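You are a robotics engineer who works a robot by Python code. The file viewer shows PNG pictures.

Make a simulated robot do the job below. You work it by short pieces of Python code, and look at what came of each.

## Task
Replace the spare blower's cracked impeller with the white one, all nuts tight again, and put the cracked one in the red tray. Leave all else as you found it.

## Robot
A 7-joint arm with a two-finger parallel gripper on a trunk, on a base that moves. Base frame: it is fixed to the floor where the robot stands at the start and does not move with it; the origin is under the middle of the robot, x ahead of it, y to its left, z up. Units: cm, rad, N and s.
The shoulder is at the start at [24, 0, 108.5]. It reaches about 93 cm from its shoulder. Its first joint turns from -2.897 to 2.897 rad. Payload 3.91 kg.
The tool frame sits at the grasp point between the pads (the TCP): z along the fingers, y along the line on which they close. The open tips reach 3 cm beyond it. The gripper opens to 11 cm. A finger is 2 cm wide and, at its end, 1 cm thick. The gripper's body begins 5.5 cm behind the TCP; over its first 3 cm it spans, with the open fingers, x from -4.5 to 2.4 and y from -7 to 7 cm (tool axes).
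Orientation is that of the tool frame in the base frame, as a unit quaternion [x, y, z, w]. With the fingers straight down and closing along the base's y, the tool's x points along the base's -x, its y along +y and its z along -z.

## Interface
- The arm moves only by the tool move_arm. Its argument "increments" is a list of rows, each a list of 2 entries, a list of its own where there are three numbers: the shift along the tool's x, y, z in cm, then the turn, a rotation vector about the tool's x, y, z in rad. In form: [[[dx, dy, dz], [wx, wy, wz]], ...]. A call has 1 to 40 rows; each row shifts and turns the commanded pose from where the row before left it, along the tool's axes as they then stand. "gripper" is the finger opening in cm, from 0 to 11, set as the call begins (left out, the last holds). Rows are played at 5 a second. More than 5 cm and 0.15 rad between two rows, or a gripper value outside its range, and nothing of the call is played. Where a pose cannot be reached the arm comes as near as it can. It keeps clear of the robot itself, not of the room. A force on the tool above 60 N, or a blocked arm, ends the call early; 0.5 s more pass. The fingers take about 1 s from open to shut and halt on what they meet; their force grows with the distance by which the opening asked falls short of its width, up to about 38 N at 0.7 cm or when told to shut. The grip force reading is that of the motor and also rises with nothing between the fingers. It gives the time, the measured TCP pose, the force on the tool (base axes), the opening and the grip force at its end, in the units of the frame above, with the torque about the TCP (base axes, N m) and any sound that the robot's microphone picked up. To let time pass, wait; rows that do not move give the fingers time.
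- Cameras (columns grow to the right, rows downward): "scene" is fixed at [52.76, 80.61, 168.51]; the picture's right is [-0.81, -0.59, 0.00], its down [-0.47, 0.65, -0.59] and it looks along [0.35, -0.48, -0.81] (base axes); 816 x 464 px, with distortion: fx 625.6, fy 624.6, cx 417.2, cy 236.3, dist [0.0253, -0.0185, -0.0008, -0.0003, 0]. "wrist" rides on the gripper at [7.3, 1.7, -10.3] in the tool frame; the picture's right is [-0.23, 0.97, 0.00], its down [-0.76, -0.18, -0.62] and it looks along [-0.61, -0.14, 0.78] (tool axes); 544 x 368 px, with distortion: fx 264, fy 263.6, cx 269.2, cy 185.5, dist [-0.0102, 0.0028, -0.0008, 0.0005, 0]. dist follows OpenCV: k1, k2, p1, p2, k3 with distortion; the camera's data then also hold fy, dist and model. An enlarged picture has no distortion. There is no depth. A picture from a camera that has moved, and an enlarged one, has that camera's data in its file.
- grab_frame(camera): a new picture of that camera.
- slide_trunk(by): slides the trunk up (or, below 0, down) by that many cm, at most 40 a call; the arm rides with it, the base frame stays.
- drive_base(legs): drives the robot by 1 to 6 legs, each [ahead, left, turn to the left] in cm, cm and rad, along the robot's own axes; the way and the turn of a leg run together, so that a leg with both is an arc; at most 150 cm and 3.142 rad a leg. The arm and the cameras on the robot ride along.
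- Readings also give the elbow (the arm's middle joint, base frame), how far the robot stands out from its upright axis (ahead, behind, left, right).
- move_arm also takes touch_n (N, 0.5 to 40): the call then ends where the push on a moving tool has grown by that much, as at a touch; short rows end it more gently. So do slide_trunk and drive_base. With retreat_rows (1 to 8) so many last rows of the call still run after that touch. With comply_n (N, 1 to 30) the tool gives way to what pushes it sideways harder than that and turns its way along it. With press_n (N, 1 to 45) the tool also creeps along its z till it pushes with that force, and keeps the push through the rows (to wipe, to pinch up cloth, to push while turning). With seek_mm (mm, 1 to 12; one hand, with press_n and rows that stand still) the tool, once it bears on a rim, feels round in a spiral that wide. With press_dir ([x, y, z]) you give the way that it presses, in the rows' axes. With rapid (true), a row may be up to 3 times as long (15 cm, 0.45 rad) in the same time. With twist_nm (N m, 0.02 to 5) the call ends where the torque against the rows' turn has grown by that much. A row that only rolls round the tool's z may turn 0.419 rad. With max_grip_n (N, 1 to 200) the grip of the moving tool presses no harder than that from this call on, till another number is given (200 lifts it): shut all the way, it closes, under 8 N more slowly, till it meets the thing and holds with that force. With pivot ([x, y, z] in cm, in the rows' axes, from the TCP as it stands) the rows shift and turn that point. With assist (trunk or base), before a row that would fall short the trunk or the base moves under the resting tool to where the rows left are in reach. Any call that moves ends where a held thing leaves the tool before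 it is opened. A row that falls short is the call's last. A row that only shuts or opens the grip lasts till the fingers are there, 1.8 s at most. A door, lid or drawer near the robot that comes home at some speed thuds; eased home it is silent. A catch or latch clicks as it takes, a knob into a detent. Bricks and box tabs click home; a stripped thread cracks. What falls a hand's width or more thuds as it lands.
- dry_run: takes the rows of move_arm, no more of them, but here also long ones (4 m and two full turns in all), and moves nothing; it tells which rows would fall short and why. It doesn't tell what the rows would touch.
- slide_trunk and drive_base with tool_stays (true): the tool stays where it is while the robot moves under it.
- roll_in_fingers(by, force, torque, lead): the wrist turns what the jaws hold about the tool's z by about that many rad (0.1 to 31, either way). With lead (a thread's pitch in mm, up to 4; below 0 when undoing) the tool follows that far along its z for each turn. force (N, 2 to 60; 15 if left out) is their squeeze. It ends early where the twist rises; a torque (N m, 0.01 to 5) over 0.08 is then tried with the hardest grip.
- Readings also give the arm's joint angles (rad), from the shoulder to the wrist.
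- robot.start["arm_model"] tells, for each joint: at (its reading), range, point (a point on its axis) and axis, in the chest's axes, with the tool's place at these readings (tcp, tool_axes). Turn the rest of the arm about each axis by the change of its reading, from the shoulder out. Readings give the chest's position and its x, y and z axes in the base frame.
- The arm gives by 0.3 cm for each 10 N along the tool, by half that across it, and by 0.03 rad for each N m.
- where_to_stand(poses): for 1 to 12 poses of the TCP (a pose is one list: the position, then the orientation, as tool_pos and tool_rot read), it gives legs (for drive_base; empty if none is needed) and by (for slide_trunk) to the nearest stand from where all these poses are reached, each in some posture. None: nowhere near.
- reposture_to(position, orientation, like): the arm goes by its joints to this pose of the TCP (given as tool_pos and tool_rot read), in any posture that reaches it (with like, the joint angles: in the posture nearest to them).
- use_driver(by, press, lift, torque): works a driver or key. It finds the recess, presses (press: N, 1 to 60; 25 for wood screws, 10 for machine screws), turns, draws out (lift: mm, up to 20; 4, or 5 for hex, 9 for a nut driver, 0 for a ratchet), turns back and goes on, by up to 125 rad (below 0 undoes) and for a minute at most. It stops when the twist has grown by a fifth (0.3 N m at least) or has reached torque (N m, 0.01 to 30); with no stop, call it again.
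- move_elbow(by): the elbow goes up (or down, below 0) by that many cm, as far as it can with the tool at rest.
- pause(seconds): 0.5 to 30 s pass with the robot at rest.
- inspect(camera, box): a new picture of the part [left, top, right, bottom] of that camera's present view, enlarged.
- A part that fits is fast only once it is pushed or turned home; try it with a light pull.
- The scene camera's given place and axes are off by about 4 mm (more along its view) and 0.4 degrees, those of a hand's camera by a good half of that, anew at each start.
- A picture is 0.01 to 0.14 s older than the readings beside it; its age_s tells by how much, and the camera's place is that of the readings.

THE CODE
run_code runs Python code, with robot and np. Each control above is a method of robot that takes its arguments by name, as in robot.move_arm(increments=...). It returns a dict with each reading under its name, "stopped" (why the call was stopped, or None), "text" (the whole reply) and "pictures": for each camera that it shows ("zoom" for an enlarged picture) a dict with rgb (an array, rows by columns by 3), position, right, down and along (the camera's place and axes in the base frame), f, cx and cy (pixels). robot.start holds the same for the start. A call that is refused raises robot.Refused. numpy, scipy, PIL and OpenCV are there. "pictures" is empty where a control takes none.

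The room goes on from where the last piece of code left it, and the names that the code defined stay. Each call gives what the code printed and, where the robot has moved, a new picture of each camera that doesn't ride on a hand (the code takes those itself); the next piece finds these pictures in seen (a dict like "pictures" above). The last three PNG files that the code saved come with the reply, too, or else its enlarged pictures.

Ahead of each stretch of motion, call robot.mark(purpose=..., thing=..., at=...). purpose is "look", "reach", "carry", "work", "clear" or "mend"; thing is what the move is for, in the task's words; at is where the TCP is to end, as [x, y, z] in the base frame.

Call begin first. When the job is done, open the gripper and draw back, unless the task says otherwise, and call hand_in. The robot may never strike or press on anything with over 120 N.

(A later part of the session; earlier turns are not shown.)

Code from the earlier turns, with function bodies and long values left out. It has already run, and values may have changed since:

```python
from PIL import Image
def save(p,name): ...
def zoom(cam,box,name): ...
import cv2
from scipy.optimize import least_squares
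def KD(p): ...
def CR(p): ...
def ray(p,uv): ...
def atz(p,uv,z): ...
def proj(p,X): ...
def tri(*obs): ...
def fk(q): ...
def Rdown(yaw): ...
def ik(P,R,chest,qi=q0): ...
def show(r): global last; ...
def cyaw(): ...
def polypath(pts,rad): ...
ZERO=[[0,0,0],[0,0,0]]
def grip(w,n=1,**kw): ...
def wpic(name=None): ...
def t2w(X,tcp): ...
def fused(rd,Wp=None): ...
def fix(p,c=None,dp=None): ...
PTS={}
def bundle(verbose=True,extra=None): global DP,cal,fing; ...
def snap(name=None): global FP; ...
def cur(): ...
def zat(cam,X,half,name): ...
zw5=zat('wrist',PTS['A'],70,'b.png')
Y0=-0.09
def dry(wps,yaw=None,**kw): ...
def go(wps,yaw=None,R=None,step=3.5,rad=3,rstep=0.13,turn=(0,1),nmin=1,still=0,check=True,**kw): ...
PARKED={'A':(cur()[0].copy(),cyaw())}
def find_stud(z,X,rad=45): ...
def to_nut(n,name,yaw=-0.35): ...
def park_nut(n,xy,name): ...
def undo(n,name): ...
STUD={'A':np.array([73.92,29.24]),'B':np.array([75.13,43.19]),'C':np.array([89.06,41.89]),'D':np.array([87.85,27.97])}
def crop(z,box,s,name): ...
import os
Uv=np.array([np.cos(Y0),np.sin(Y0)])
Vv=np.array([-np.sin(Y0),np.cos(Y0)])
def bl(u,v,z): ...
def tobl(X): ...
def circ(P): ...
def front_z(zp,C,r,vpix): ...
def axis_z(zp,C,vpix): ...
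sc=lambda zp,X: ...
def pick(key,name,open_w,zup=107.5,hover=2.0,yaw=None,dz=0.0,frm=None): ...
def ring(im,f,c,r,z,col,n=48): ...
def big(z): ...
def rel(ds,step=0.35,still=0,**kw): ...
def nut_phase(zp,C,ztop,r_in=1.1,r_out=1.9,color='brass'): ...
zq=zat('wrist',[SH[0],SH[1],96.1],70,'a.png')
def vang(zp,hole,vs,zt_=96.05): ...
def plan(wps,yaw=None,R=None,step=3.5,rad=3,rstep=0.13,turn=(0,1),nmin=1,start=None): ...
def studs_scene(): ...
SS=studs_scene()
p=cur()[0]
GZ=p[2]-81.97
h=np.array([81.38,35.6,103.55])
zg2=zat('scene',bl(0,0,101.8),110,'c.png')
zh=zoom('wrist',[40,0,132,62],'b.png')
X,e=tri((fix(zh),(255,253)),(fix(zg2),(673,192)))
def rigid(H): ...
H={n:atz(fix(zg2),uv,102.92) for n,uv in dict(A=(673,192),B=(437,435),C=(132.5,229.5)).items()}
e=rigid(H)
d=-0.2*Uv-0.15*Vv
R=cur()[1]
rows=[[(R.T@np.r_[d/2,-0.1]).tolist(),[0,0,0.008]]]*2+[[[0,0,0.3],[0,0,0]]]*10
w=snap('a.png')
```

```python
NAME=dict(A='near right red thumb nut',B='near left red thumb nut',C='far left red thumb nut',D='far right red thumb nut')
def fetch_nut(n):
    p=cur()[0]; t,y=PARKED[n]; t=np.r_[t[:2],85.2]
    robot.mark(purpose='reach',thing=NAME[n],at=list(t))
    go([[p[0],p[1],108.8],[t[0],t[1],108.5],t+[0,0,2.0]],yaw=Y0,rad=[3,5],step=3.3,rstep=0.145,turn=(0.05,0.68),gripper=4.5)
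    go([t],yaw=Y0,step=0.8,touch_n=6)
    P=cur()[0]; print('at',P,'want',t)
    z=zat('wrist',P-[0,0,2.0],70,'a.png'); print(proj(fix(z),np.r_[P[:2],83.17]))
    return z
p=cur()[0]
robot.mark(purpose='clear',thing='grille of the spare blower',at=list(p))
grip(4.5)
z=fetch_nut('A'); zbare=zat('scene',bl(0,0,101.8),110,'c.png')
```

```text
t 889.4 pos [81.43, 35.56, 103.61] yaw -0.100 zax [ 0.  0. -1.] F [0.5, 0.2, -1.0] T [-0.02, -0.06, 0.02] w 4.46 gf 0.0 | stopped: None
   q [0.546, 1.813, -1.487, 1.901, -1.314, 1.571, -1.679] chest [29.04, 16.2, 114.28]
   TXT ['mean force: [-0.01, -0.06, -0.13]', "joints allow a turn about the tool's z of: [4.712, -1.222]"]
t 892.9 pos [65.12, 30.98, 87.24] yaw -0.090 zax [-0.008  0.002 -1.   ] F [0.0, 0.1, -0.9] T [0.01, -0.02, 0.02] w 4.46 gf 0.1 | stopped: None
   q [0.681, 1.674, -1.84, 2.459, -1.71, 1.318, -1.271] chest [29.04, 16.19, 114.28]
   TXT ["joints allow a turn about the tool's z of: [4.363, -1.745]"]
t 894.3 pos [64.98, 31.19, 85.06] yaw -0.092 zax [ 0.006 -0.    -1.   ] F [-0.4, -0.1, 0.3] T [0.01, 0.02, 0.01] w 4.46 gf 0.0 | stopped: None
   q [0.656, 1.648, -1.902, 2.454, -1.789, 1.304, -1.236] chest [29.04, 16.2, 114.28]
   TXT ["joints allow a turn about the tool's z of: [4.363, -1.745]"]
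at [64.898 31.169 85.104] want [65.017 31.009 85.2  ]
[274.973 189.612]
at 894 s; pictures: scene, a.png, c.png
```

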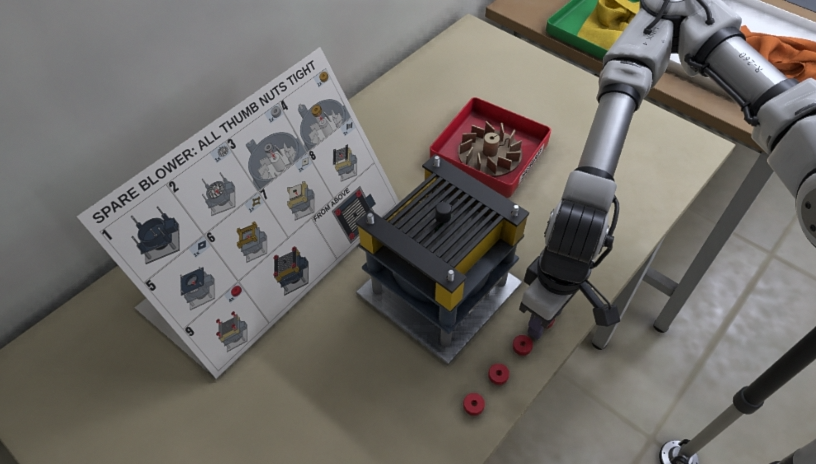

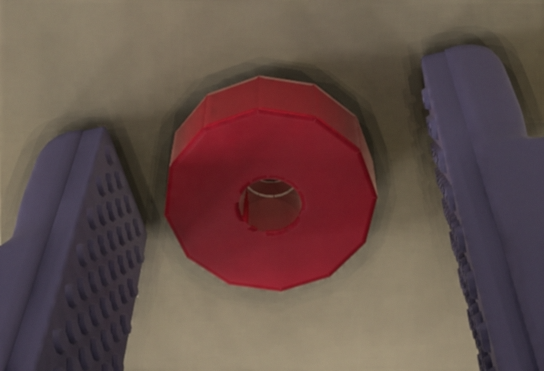

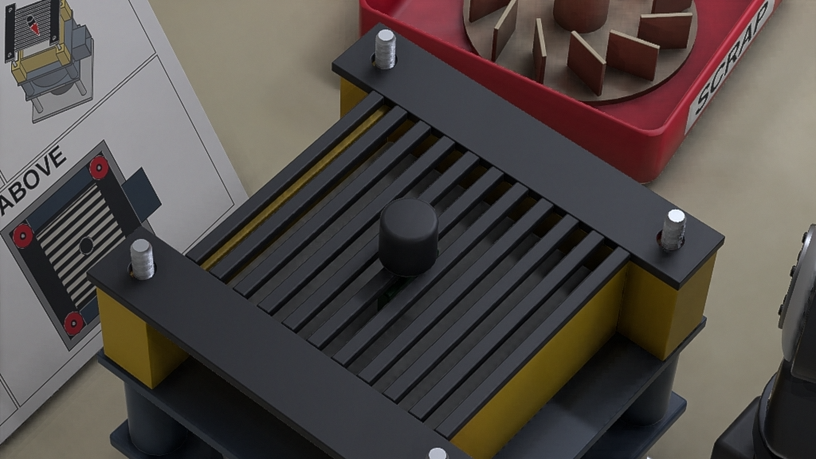

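```python
P,R=cur(); f=fix(z)
b=atz(f,(261,76),81.97); o,d=ray(f,(260,109)); s=((b-o)[:2]@d[:2])/(d[:2]@d[:2]); top=o+d*s; print('thickness',top[2]-81.97)
V=[(260,109),(314,118),(359,152),(377,197),(366,244),(330,278),(279,291),(225,284),(184,253),(165,208),(171,162),(206,126)]
for zt_ in (83.0,83.2,83.4):
    c,r_=circ([atz(f,v,zt_) for v in V]); print(zt_,c-P[:2],r_)
V0=[(243,93),(302,94),(350,118),(377,162),(374,210),(347,250),(298,273),(241,271),(195,248),(168,205),(166,156),(195,115)]
sA=atz(fix(zw5),(271,191),101.9)
for zt_ in (101.4,101.6,101.8):
    c,r_=circ([atz(fix(zw5),v,zt_) for v in V0]); print(zt_,c-sA[:2],r_)
print(tobl(PTS['gA']),tobl(PTS['gA2']))
```

```text
thickness 1.0069448136462569
83.0 [ 0.345 -0.189] 1.5350843290983944
83.2 [ 0.226 -0.146] 1.510530278709469
83.4 [ 0.106 -0.103] 1.485976228323751
101.4 [ 0.248 -0.09 ] 1.5434007328657984
101.6 [ 0.134 -0.047] 1.5189330133670542
101.8 [ 0.02  -0.003] 1.4944652938745422
[ -8.418  -8.473 100.243] [ -8.444  -5.488 100.328]
at 894 s; pictures: none, as the robot has not moved
```

```python
def red_outline(z,P,zt_):
    """centre of the nut's top face from its outline (far half and both sides), at height zt_"""
    f=fix(z); im=z['rgb'].astype(np.float32); m=cv2.GaussianBlur((im[...,0]-im[...,1])/(im.sum(2)+10),(0,0),0.8)
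    d=f['position'][:2]-P[:2]; a0=np.arctan2(-d[1],-d[0]); rr=np.linspace(1.0,2.1,221); pts=[]
    for t in a0+np.radians(np.linspace(-85,85,69)):
        X=np.c_[P[0]+rr*np.cos(t),P[1]+rr*np.sin(t),np.full(len(rr),zt_)]
        uv=proj(f,X).astype(np.float32); v=cv2.remap(m,uv[None,:,0],uv[None,:,1],cv2.INTER_LINEAR)[0]
        pts.append(X[np.argmin(np.gradient(v))][:2])
    pts=np.array(pts)
    s=least_squares(lambda c: np.linalg.norm(pts-c,axis=1)-1.47,P[:2],loss='soft_l1',f_scale=0.03)
    return s.x-P[:2],np.median(abs(s.fun))
print(red_outline(z,cur()[0],83.29))
def carry_nut(n):
    global GZ,zq
    grip(0)
    p=cur()[0]; GZ=p[2]-81.97; s=STUD[n]
    robot.mark(purpose='carry',thing=NAME[n],at=[s[0],s[1],103.9])
    go([[p[0],p[1],109.6],[s[0],s[1],109.0]],yaw=Y0,rad=6,step=3.0)
    P=cur()[0]; print(P,GZ)
    zq=zat('wrist',[s[0],s[1],104.5],70,'t0.png'); os.remove('t0.png')
    im=big(zq); zt_=P[2]-GZ+1.32
    ring(im,fix(zq),P,1.5,zt_,(0,255,255)); ring(im,fix(zq),P,0.43,zt_,(0,255,255),24); ring(im,fix(zq),s,0.27,101.9,(0,255,0),16)
    Image.fromarray(im[0:1110,400:1250]).save('a.png')
    print('pred stud',proj(fix(zq),np.r_[s,101.9])*3-[400,0]+1.5,'pred hole',proj(fix(zq),np.r_[P[:2],zt_])*3-[400,0]+1.5)
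rel([[0.17,-0.12,0.03]])
carry_nut('A')
```

```text
(array([ 0.137, -0.125]), np.float64(0.012084978744905772))
t 894.8 pos [65.04, 30.91, 85.16] yaw -0.092 zax [ 0.006 -0.    -1.   ] F [0.2, -0.2, 0.4] T [0.01, 0.01, 0.03] w 4.46 gf 0.1 | stopped: None
   q [0.661, 1.651, -1.901, 2.452, -1.784, 1.302, -1.244] chest [29.04, 16.19, 114.28]
   TXT ["joints allow a turn about the tool's z of: [4.363, -1.745]"]
t 896.0 pos [65.05, 30.92, 85.15] yaw -0.092 zax [ 0.006 -0.    -1.   ] F [-0.6, -0.3, 0.0] T [0.01, -0.01, 0.0] w 2.68 gf 37.9 | stopped: None
   q [0.661, 1.651, -1.901, 2.45, -1.784, 1.302, -1.244] chest [29.04, 16.2, 114.28]
   TXT ['mean force: [-0.1, 0.16, -0.13]', "joints allow a turn about the tool's z of: [4.363, -1.745]"]
t 898.9 pos [73.98, 29.22, 109.18] yaw -0.092 zax [-0.    -0.002 -1.   ] F [-0.4, -0.3, 0.0] T [-0.03, -0.01, 0.0] w 2.68 gf 38.2 | stopped: None
   q [0.787, 1.861, -1.274, 2.157, -1.166, 1.649, -1.621] chest [29.05, 16.2, 114.28]
   TXT ["joints allow a turn about the tool's z of: [4.712, -1.396]"]
[ 73.941  29.206 109.15 ] 3.1580759846741984
pred stud [428.325 369.673] pred hole [416.521 846.568]
at 899 s; pictures: scene, a.png
```

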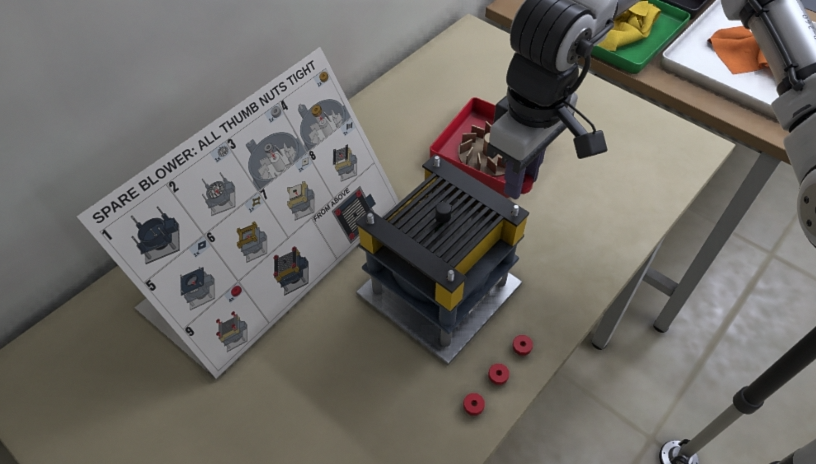

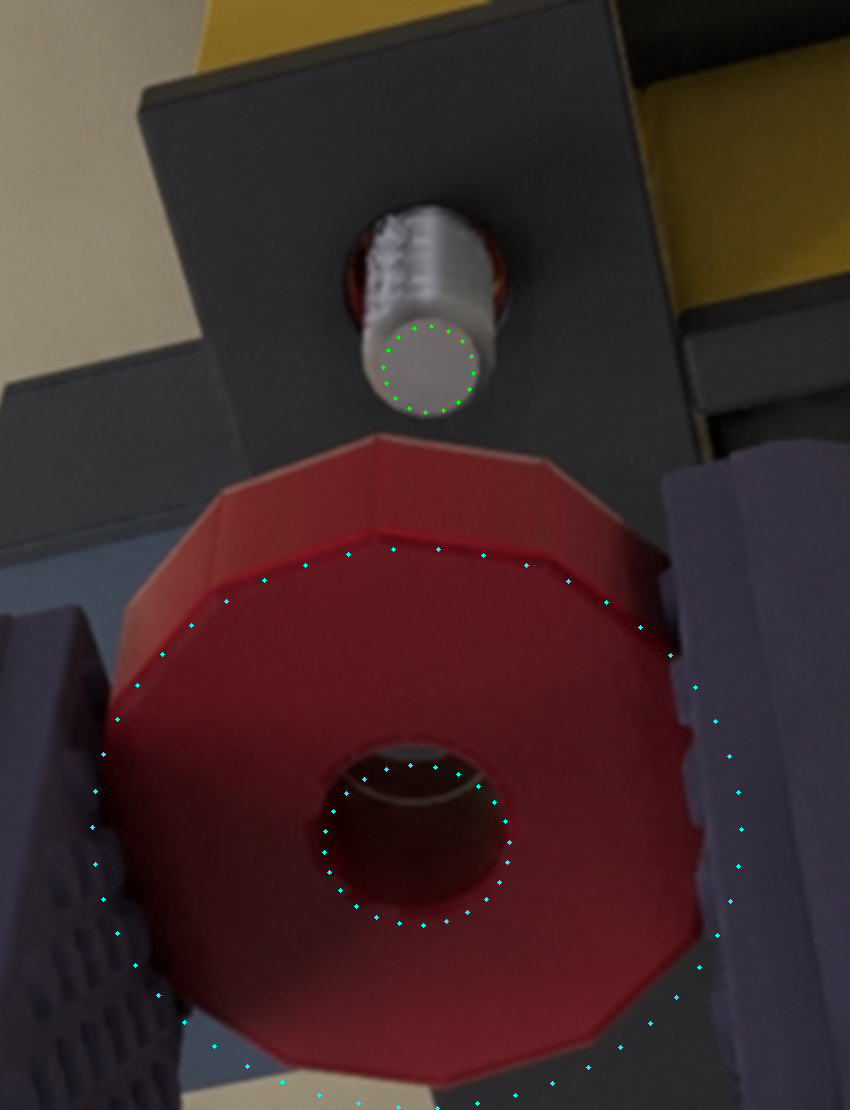

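```python
def set_nut(n,dxy):
    P,R=cur(); zc_=101.9+GZ
    d1=np.r_[dxy,-(P[2]-zc_-0.6)]; n1=int(np.ceil(-d1[2]/0.5))
    rows=[[(R.T@d1/n1).tolist(),[0,0,0]]]*n1+[[(R.T@np.array([0,0,-0.3])).tolist(),[0,0,0]]]*8
    r=show(robot.move_arm(increments=rows,touch_n=4))
    depth=zc_-cur()[0][2]; print('depth',depth,cur()[0])
    if depth<0.6:
        r=show(robot.move_arm(increments=[ZERO]*5,press_n=5,seek_mm=4))
        depth=zc_-cur()[0][2]; print('depth',depth,cur()[0])
    s=STUD[n]
    zat('wrist',[s[0],s[1],101.9],70,'a.png'); zat('scene',[s[0],s[1],101.8],68,'c.png')
    return depth
set_nut('A',[0.05,0.03])
```

```text
t 902.2 pos [73.93, 29.23, 104.16] yaw -0.092 zax [ 0.002 -0.002 -1.   ] F [-0.3, -0.9, 1.0] T [0.0, 0.01, -0.01] w 2.68 gf 37.9 | stopped: stopped in row 14: the force on the tool changed by as much as was asked; the commanded pose now lies on the row's line, as far along as the tool got
   q [0.784, 1.806, -1.381, 2.21, -1.272, 1.583, -1.599] chest [29.04, 16.19, 114.27]
   TXT ["joints allow a turn about the tool's z of: [4.712, -1.396]", "stopped in row 14: the force on the tool changed by as much as was asked; the commanded pose now lies on the row's line, as far along as the tool got"]
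depth 0.9333565113030318 [ 73.962  29.251 104.125]
at 902 s; pictures: scene, a.png, c.png
```

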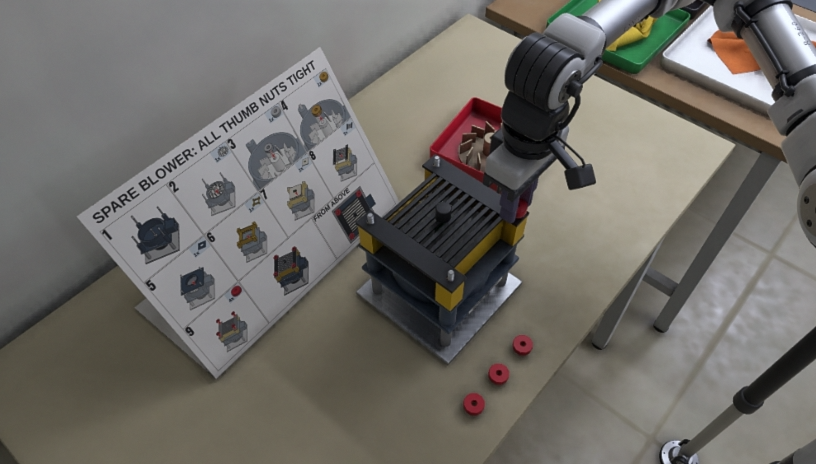

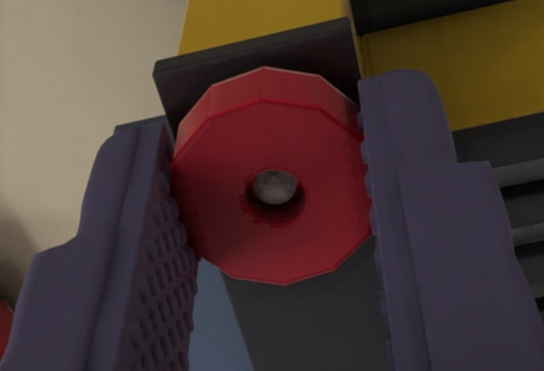

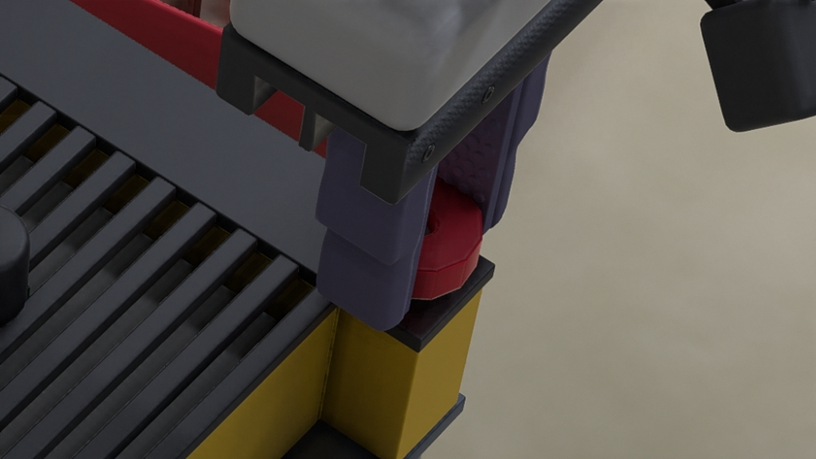

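```python
def screw(n,torque=0.4):
    s=STUD[n]
    robot.mark(purpose='work',thing=NAME[n],at=[s[0],s[1],103.55])
    r=show(robot.roll_in_fingers(by=31,force=20,torque=torque,lead=1.25))
    if not r['stopped']:
        zat('scene',[s[0],s[1],101.8],68,'b.png')
        r=show(robot.roll_in_fingers(by=9,force=20,torque=torque,lead=1.25))
    print(cur()[0])
    zw_=zat('wrist',[s[0],s[1],101.9],70,'a.png'); zs_=zat('scene',[s[0],s[1],101.8],68,'c.png')
    return r,zw_,zs_
r,zwA,zsA=screw('A')
```

```text
t 961.7 pos [73.77, 29.34, 103.78] yaw 1.830 zax [ 0.009  0.005 -1.   ] F [0.0, 0.2, 0.2] T [-0.01, -0.01, 0.03] w 4.2 gf 0.1 | stopped: None
   q [0.829, 2.159, -1.548, 2.225, -1.084, 1.237, 2.632] chest [29.06, 16.07, 114.31]
   TXT ['mean force: [0.43, -0.05, 0.05]', 'fingers rolled: 20.071', 'strokes: 7']
t 992.0 pos [73.76, 29.23, 103.8] yaw -2.995 zax [ 0.006  0.002 -1.   ] F [-0.5, -0.1, 0.2] T [0.01, 0.0, -0.01] w 4.28 gf 0.2 | stopped: the twist at the wrist rose to the torque asked for
   q [0.815, 1.983, -1.47, 2.22, -1.187, 1.398, 1.246] chest [29.06, 16.07, 114.31]
   TXT ['mean force: [-0.43, 0.16, 0.05]', 'fingers rolled: 2.548', 'strokes: 4', 'stopped: the twist at the wrist rose to the torque asked for']
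[ 73.84   29.199 103.763]
at 992 s; pictures: scene, b.png, a.png, c.png
```

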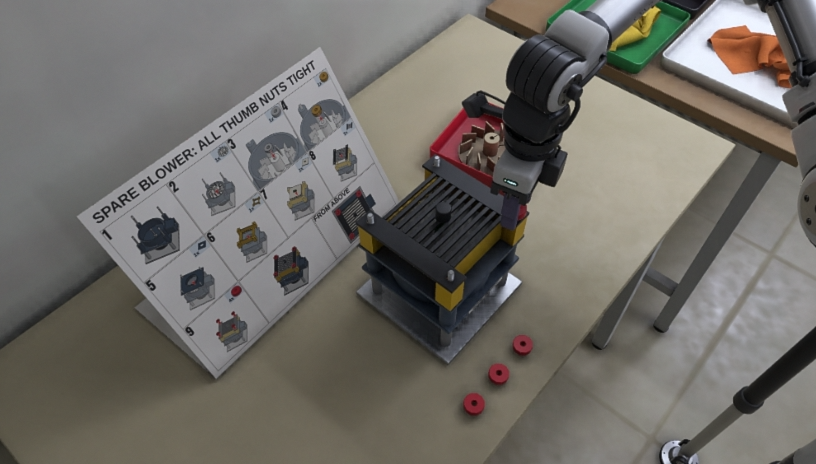

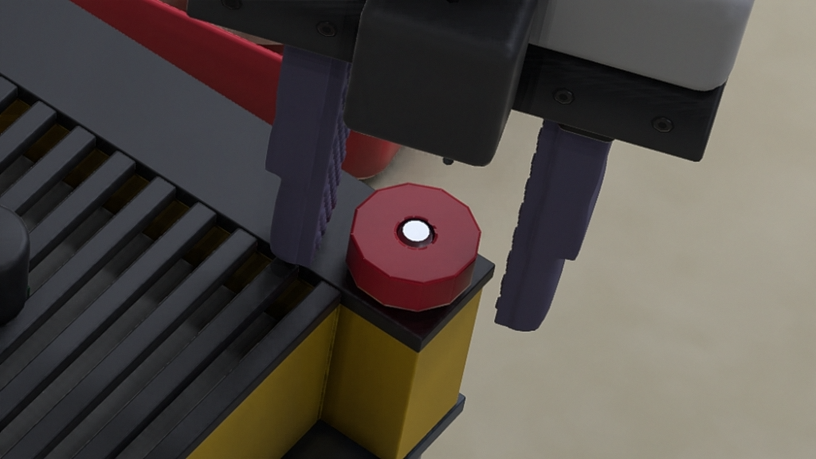

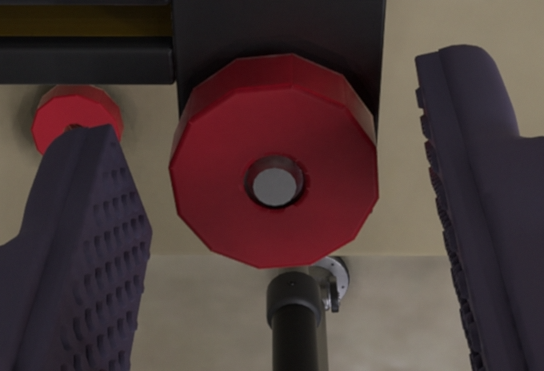

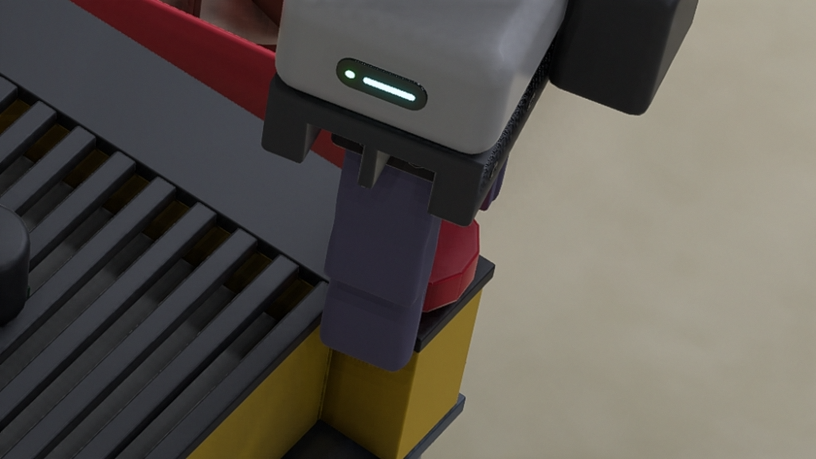

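```python
z=fetch_nut('C'); o,q=red_outline(z,cur()[0],83.22); print(o,q)
zat('scene',np.r_[STUD['A'],101.8],68,'c.png');
```

```text
t 999.3 pos [66.0, 43.01, 87.11] yaw -0.086 zax [-0.002 -0.002 -1.   ] F [0.1, -0.6, -0.4] T [0.0, -0.02, 0.02] w 4.47 gf 0.0 | stopped: None
   q [0.332, 1.459, -1.724, 2.208, -1.751, 1.515, -1.164] chest [29.02, 16.07, 114.85]
   TXT ["joints allow a turn about the tool's z of: [4.189, -1.745]"]
t 1000.6 pos [65.89, 42.89, 85.28] yaw -0.086 zax [ 0.  0. -1.] F [-0.2, 0.7, 0.2] T [-0.03, 0.02, 0.02] w 4.47 gf 0.0 | stopped: None
   q [0.332, 1.44, -1.768, 2.199, -1.791, 1.491, -1.166] chest [29.01, 16.06, 114.85]
   TXT ["joints allow a turn about the tool's z of: [4.363, -1.745]"]
at [65.891 42.884 85.23 ] want [65.992 42.962 85.2  ]
[275.361 185.801]
[0.023 0.019] 0.013583074103161508
at 1001 s; pictures: scene, a.png, c.png
```

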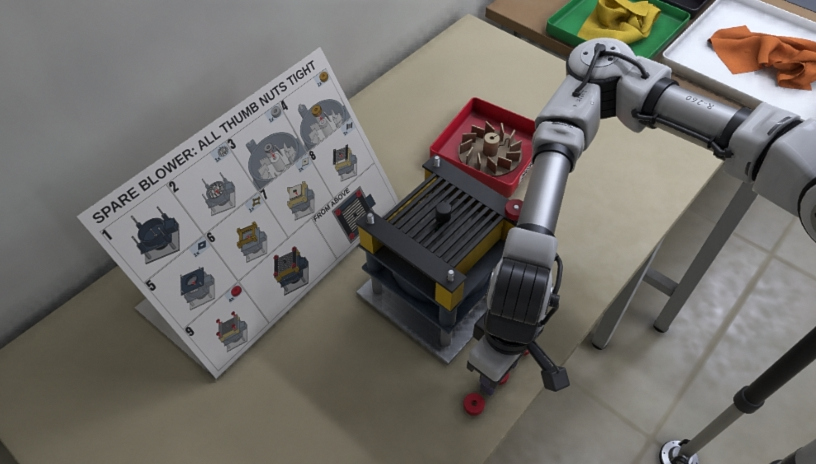

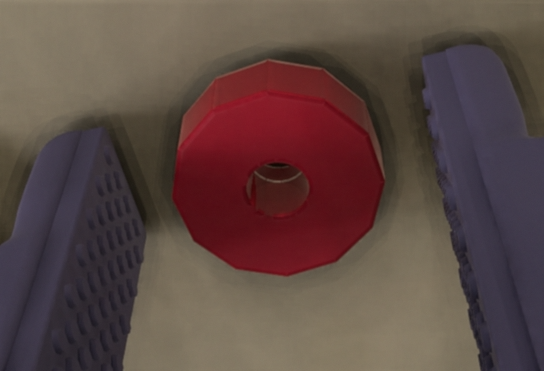

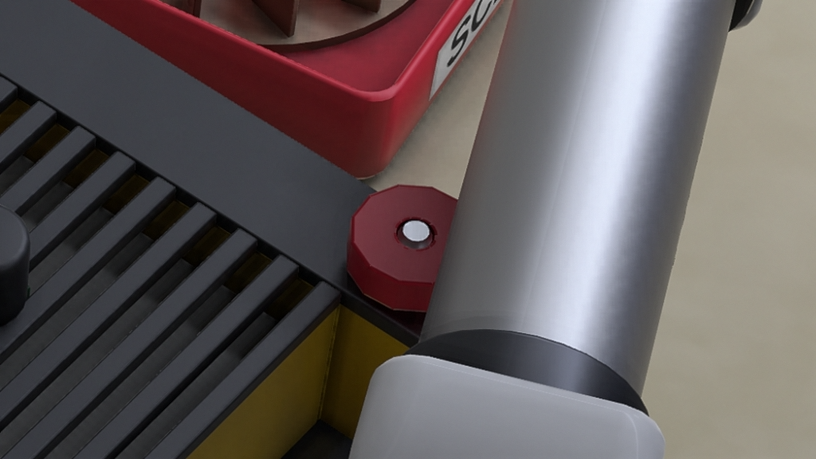

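```python
print(last['elbow'])
carry_nut('C')
```

```text
[73.71, 7.86, 109.68]
t 1001.4 pos [65.89, 42.89, 85.27] yaw -0.086 zax [-0.002  0.    -1.   ] F [0.5, 0.1, 0.7] T [0.03, -0.02, 0.02] w 2.68 gf 37.9 | stopped: None
   q [0.332, 1.44, -1.768, 2.199, -1.791, 1.491, -1.166] chest [29.01, 16.07, 114.85]
   TXT ['mean force: [-0.15, -0.02, -0.39]', "joints allow a turn about the tool's z of: [4.363, -1.745]"]
t 1005.3 pos [88.9, 41.97, 109.22] yaw -0.092 zax [-0.002 -0.002 -1.   ] F [-0.6, -0.1, -0.7] T [-0.05, 0.0, 0.04] w 2.68 gf 38.0 | stopped: None
   q [0.279, 1.791, -1.422, 1.47, -1.363, 1.738, -1.824] chest [29.03, 16.24, 114.71]
   TXT ["joints allow a turn about the tool's z of: [4.887, -1.047]"]
[ 88.936  41.982 109.213] 3.253380178546749
pred stud [426.123 371.433] pred hole [427.943 812.299]
at 1005 s; pictures: scene, a.png
```

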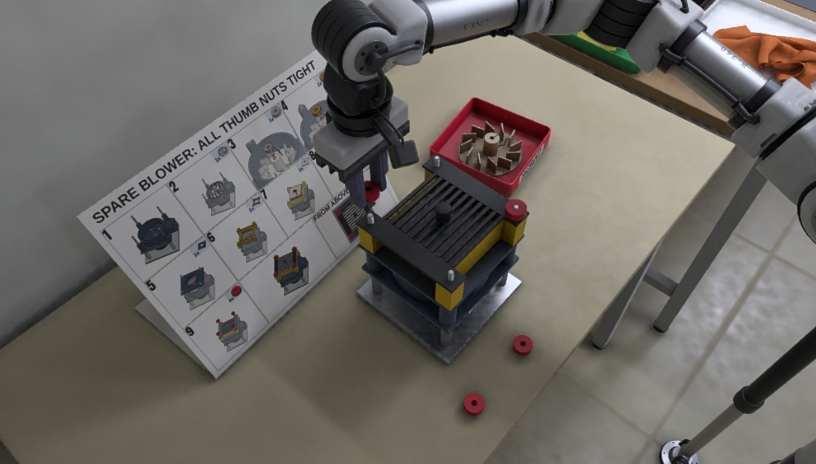

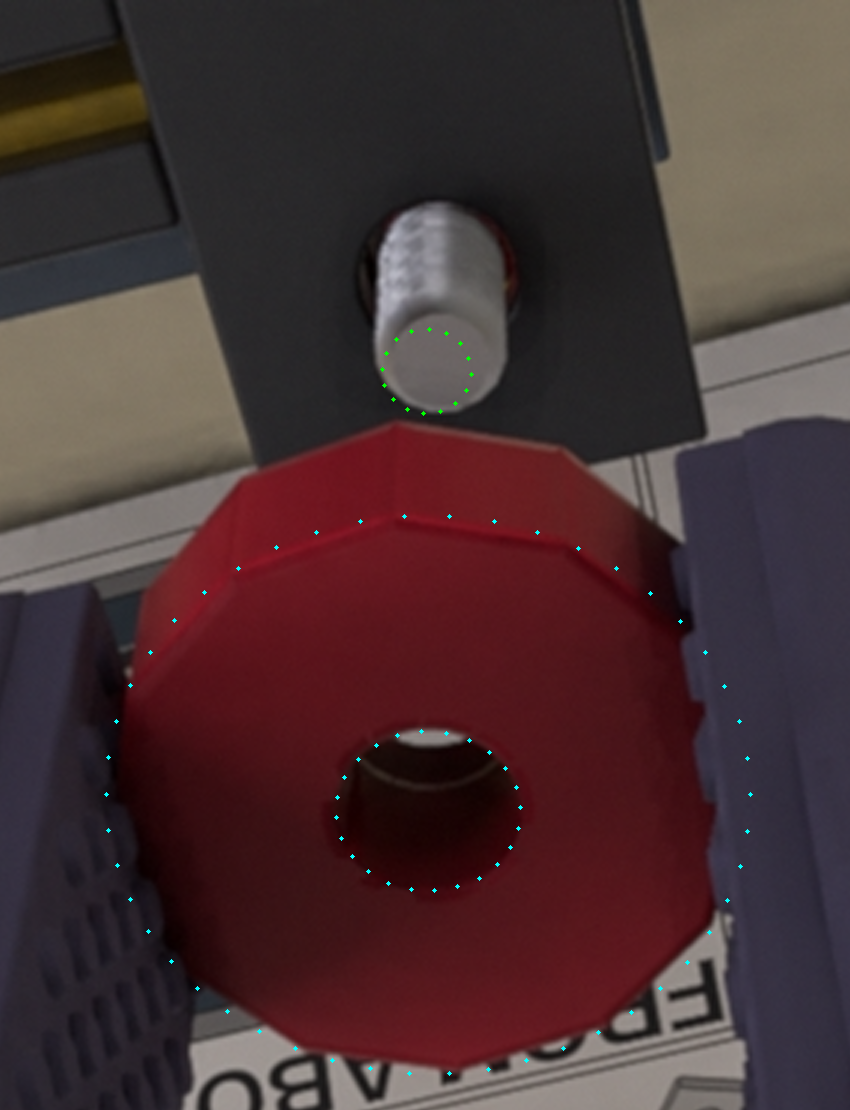

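```python
def corr(stud_px,hole_px):
    f=fix(zq); P=cur()[0]; c=lambda q:((q[0]+400-1.5)/3,(q[1]-1.5)/3)
    s=atz(f,c(stud_px),101.9); h=atz(f,c(hole_px),P[2]-GZ+1.3); print('stud',s,'hole',h); return (s-h)[:2]
d=corr((441,361),(429,810)); print(d)
set_nut('C',d)
```

```text
stud [ 89.026  41.997 101.9  ] hole [ 88.937  41.987 107.259]
[0.089 0.01 ]
t 1008.0 pos [89.09, 41.73, 105.25] yaw -0.094 zax [-0.002 -0.002 -1.   ] F [-0.6, 0.0, 1.2] T [-0.01, -0.02, 0.01] w 2.68 gf 38.3 | stopped: stopped in row 11: the force on the tool changed by as much as was asked; the commanded pose now lies on the row's line, as far along as the tool got
   q [0.293, 1.74, -1.466, 1.51, -1.407, 1.684, -1.813] chest [29.01, 16.23, 114.71]
   TXT ["joints allow a turn about the tool's z of: [4.887, -1.047]", "stopped in row 11: the force on the tool changed by as much as was asked; the commanded pose now lies on the row's line, as far along as the tool got"]
depth -0.10002031704497938 [ 89.054  41.835 105.253]
t 1011.6 pos [89.0, 42.05, 104.2] yaw -0.090 zax [ 0.006  0.006 -1.   ] F [-0.4, -0.4, -1.3] T [0.01, -0.03, -0.02] w 2.68 gf 38.2 | stopped: stopped in row 5: it sank and bears again, or is held from two sides; the commanded pose is now the measured one
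   q [0.298, 1.726, -1.477, 1.525, -1.421, 1.663, -1.808] chest [29.03, 16.23, 114.7]
   TXT ['mean force: [-0.09, 1.14, 2.83]', "joints allow a turn about the tool's z of: [4.887, -1.047]", 'the tool went since the first touch: [-0.09, 0.12, -1.05]', 'stopped in row 5: it sank and bears again, or is held from two sides; the commanded pose is now the measured one']
depth 0.9757591575053937 [ 88.997  41.995 104.178]
at 1012 s; pictures: scene, a.png, c.png
```

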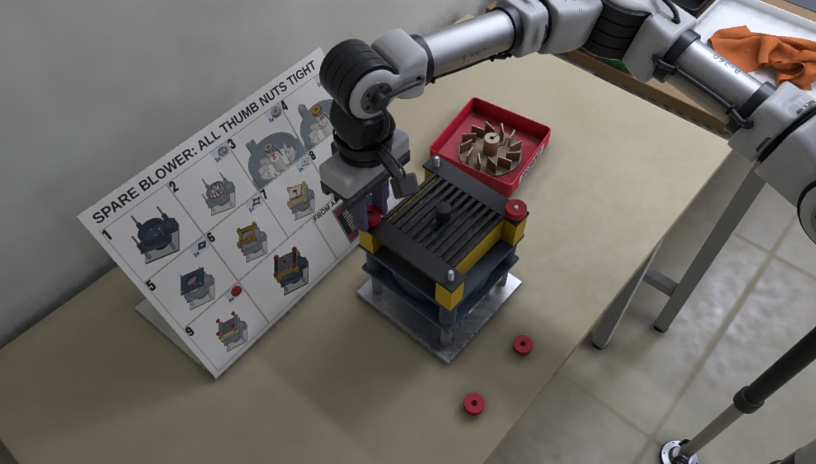

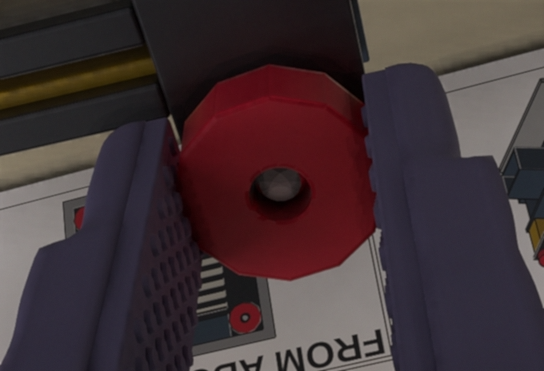

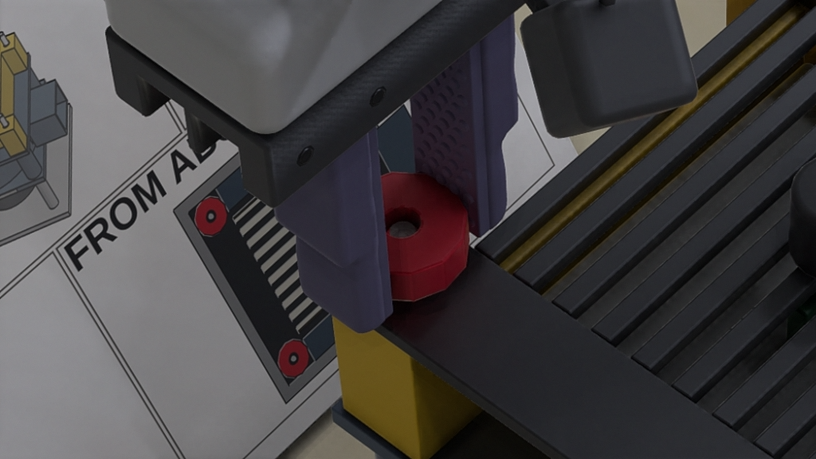

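```python
r,zwC,zsC=screw('C')
```

```text
t 1071.3 pos [89.0, 42.02, 103.85] yaw 1.657 zax [ 0.01  -0.004 -1.   ] F [-0.2, 0.1, 0.3] T [0.0, -0.01, 0.0] w 4.19 gf 0.0 | stopped: None
   q [0.258, 2.065, -1.859, 1.527, -1.059, 1.34, 2.623] chest [29.02, 16.24, 114.71]
   TXT ['mean force: [0.25, -0.22, -0.19]', 'fingers rolled: 20.246', 'strokes: 7']
t 1094.4 pos [88.99, 42.03, 103.83] yaw -2.929 zax [ 0.016  0.004 -1.   ] F [0.7, -0.9, -0.5] T [0.0, 0.01, -0.02] w 4.24 gf 0.1 | stopped: the twist at the wrist rose to the torque asked for
   q [0.295, 1.915, -1.684, 1.532, -1.232, 1.471, 0.991] chest [29.02, 16.24, 114.71]
   TXT ['mean force: [0.1, -0.04, -0.35]', 'fingers rolled: 2.129', 'strokes: 3', 'stopped: the twist at the wrist rose to the torque asked for']
[ 88.996  42.016 103.782]
at 1094 s; pictures: scene, b.png, a.png, c.png
```

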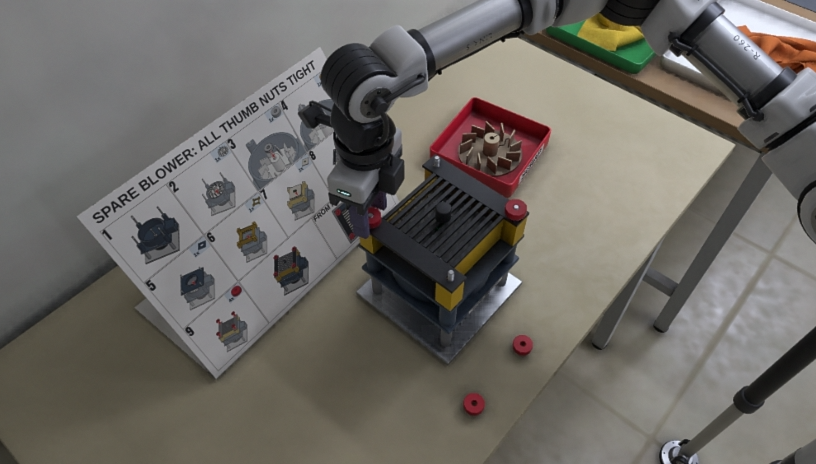

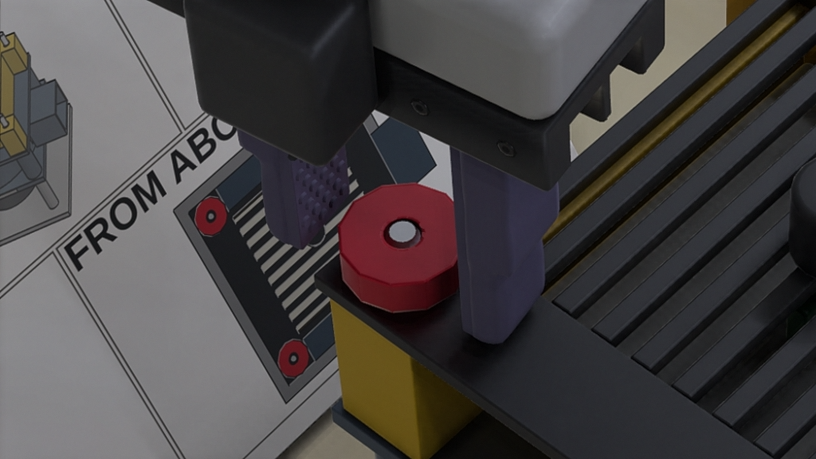

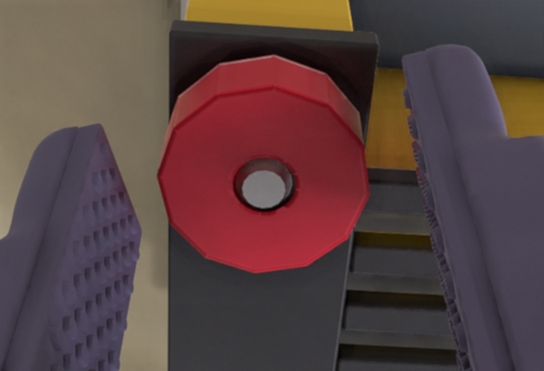

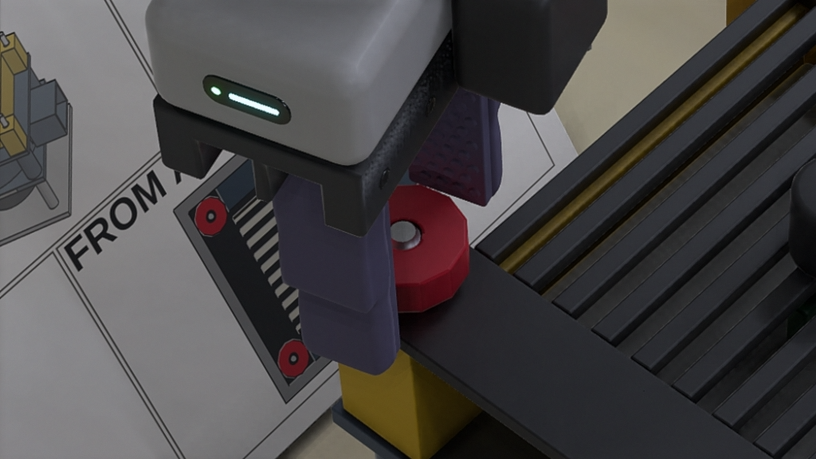

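```python
z=fetch_nut('B'); o,q=red_outline(z,cur()[0],83.22); print(o,q,last['elbow'])
if abs(o@Uv)>0.1: rel([[o[0],o[1],0]])
assert q<0.03 and np.linalg.norm(o)<0.5
carry_nut('B')
```

```text
t 1101.5 pos [65.54, 36.79, 87.47] yaw -0.098 zax [-0.006  0.002 -1.   ] F [0.1, -0.6, 0.4] T [0.02, -0.05, 0.07] w 4.53 gf 0.0 | stopped: None
   q [0.524, 1.466, -1.752, 2.349, -1.77, 1.513, -1.204] chest [29.12, 16.21, 114.93]
   TXT ["joints allow a turn about the tool's z of: [4.363, -1.745]"]
t 1102.9 pos [65.6, 37.18, 85.16] yaw -0.090 zax [ 0.002 -0.006 -1.   ] F [-0.2, -0.7, -0.5] T [0.0, -0.03, -0.04] w 4.53 gf 0.1 | stopped: None
   q [0.51, 1.449, -1.808, 2.327, -1.824, 1.491, -1.21] chest [29.11, 16.2, 114.93]
   TXT ["joints allow a turn about the tool's z of: [4.363, -1.745]"]
at [65.616 37.096 85.154] want [65.551 36.94  85.2  ]
[275.915 188.061]
[-0.041 -0.156] 0.012240761430115654 [71.75, 1.96, 109.54]
t 1103.9 pos [65.6, 37.18, 85.16] yaw -0.084 zax [-0.002 -0.004 -1.   ] F [-0.4, -0.4, -0.4] T [-0.01, -0.02, 0.02] w 2.66 gf 38.3 | stopped: None
   q [0.51, 1.45, -1.81, 2.327, -1.822, 1.489, -1.215] chest [29.11, 16.21, 114.93]
   TXT ['mean force: [-0.2, -0.12, 0.12]', "joints allow a turn about the tool's z of: [4.363, -1.745]"]
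t 1107.2 pos [75.08, 43.13, 109.11] yaw -0.090 zax [ 0.006  0.002 -1.   ] F [-0.4, -0.5, -0.8] T [0.01, -0.01, 0.01] w 2.66 gf 38.2 | stopped: None
   q [0.346, 1.778, -1.323, 1.915, -1.293, 1.724, -1.433] chest [29.05, 16.14, 114.79]
   TXT ["joints allow a turn about the tool's z of: [4.538, -1.571]"]
[ 75.033  43.091 109.095] 3.15595135283651
pred stud [424.772 366.469] pred hole [402.244 828.028]
at 1107 s; pictures: scene, a.png
```

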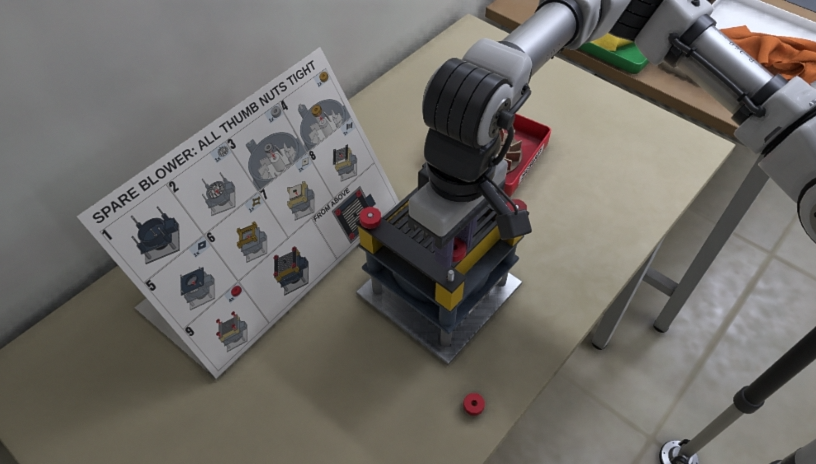

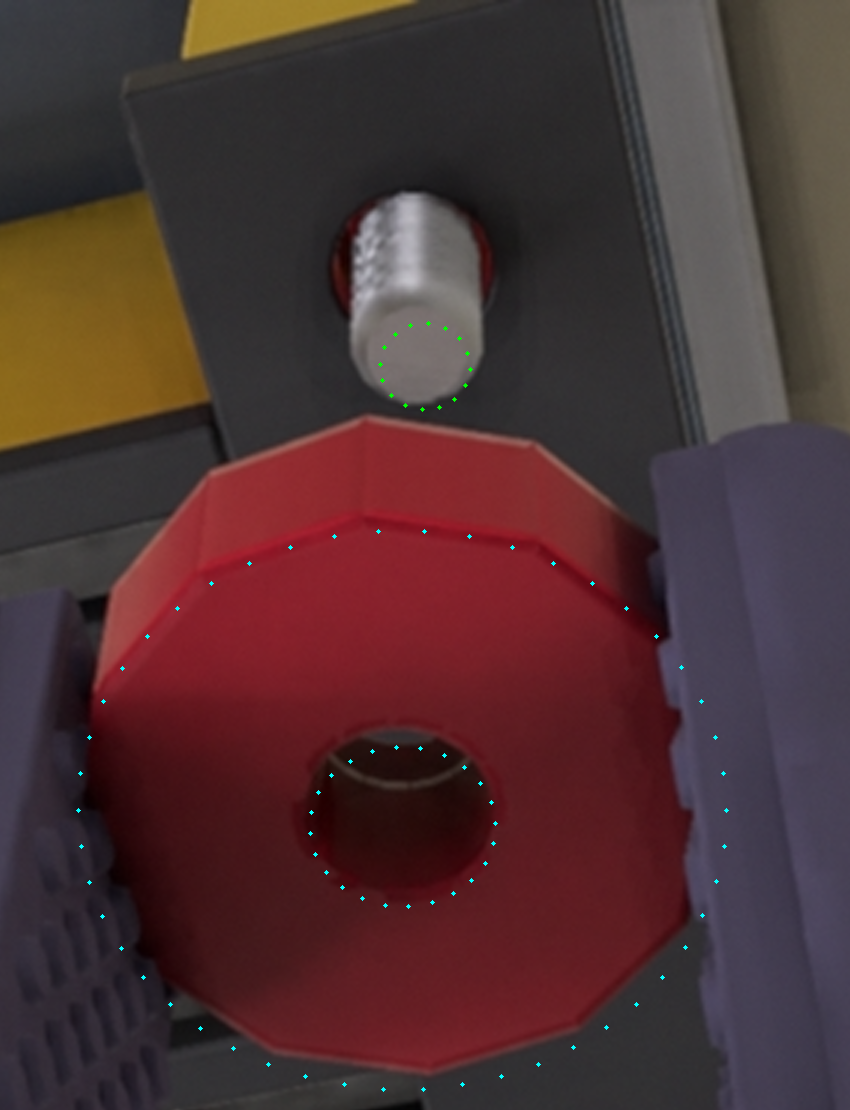

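```python
d=corr((417,355),(400,808)); print(d)
dep=set_nut('B',d)
```

```text
stud [ 75.047  43.169 101.9  ] hole [ 74.94   43.112 107.239]
[0.107 0.057]
t 1110.5 pos [75.1, 43.22, 104.11] yaw -0.090 zax [ 0.006  0.002 -1.   ] F [0.1, 1.4, 0.6] T [-0.01, 0.01, 0.0] w 2.66 gf 38.1 | stopped: stopped in row 14: the force on the tool changed by as much as was asked; the commanded pose now lies on the row's line, as far along as the tool got
   q [0.351, 1.719, -1.408, 1.958, -1.377, 1.66, -1.422] chest [29.04, 16.14, 114.79]
   TXT ["joints allow a turn about the tool's z of: [4.538, -1.571]", "stopped in row 14: the force on the tool changed by as much as was asked; the commanded pose now lies on the row's line, as far along as the tool got"]
depth 0.9433637896628397 [ 75.141  43.193 104.113]
at 1111 s; pictures: scene, a.png, c.png
```

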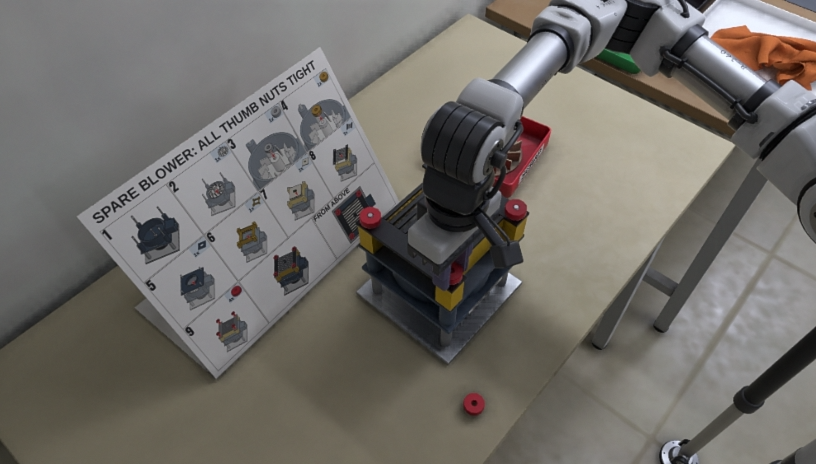

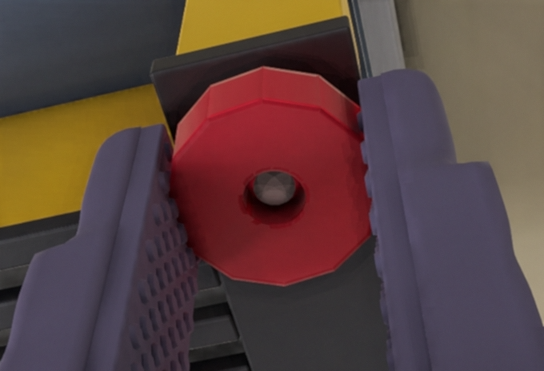

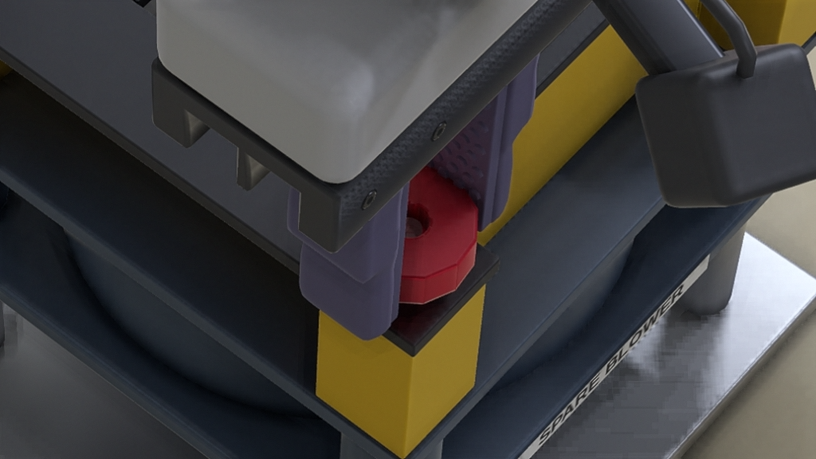

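```python
r,zwB,zsB=screw('B')
```

```text
t 1170.8 pos [75.18, 43.12, 103.69] yaw 1.988 zax [ 0.003 -0.002 -1.   ] F [-0.4, -0.3, -0.5] T [0.02, -0.01, 0.0] w 4.21 gf 0.0 | stopped: None
   q [0.349, 2.161, -1.721, 1.958, -1.056, 1.244, 2.63] chest [29.05, 16.14, 114.77]
   TXT ['mean force: [0.03, -0.11, -0.07]', 'fingers rolled: 19.897', 'strokes: 7']
t 1194.2 pos [75.2, 43.13, 103.68] yaw -3.062 zax [ 0.    -0.004 -1.   ] F [0.3, -0.7, 0.6] T [-0.02, -0.01, 0.01] w 4.25 gf 0.0 | stopped: the twist at the wrist rose to the torque asked for
   q [0.363, 2.021, -1.62, 1.955, -1.166, 1.37, 1.457] chest [29.05, 16.14, 114.77]
   TXT ['mean force: [-0.19, -0.08, -0.09]', 'fingers rolled: 2.566', 'strokes: 3', 'stopped: the twist at the wrist rose to the torque asked for']
[ 75.132  43.166 103.714]
at 1194 s; pictures: scene, b.png, a.png, c.png
```

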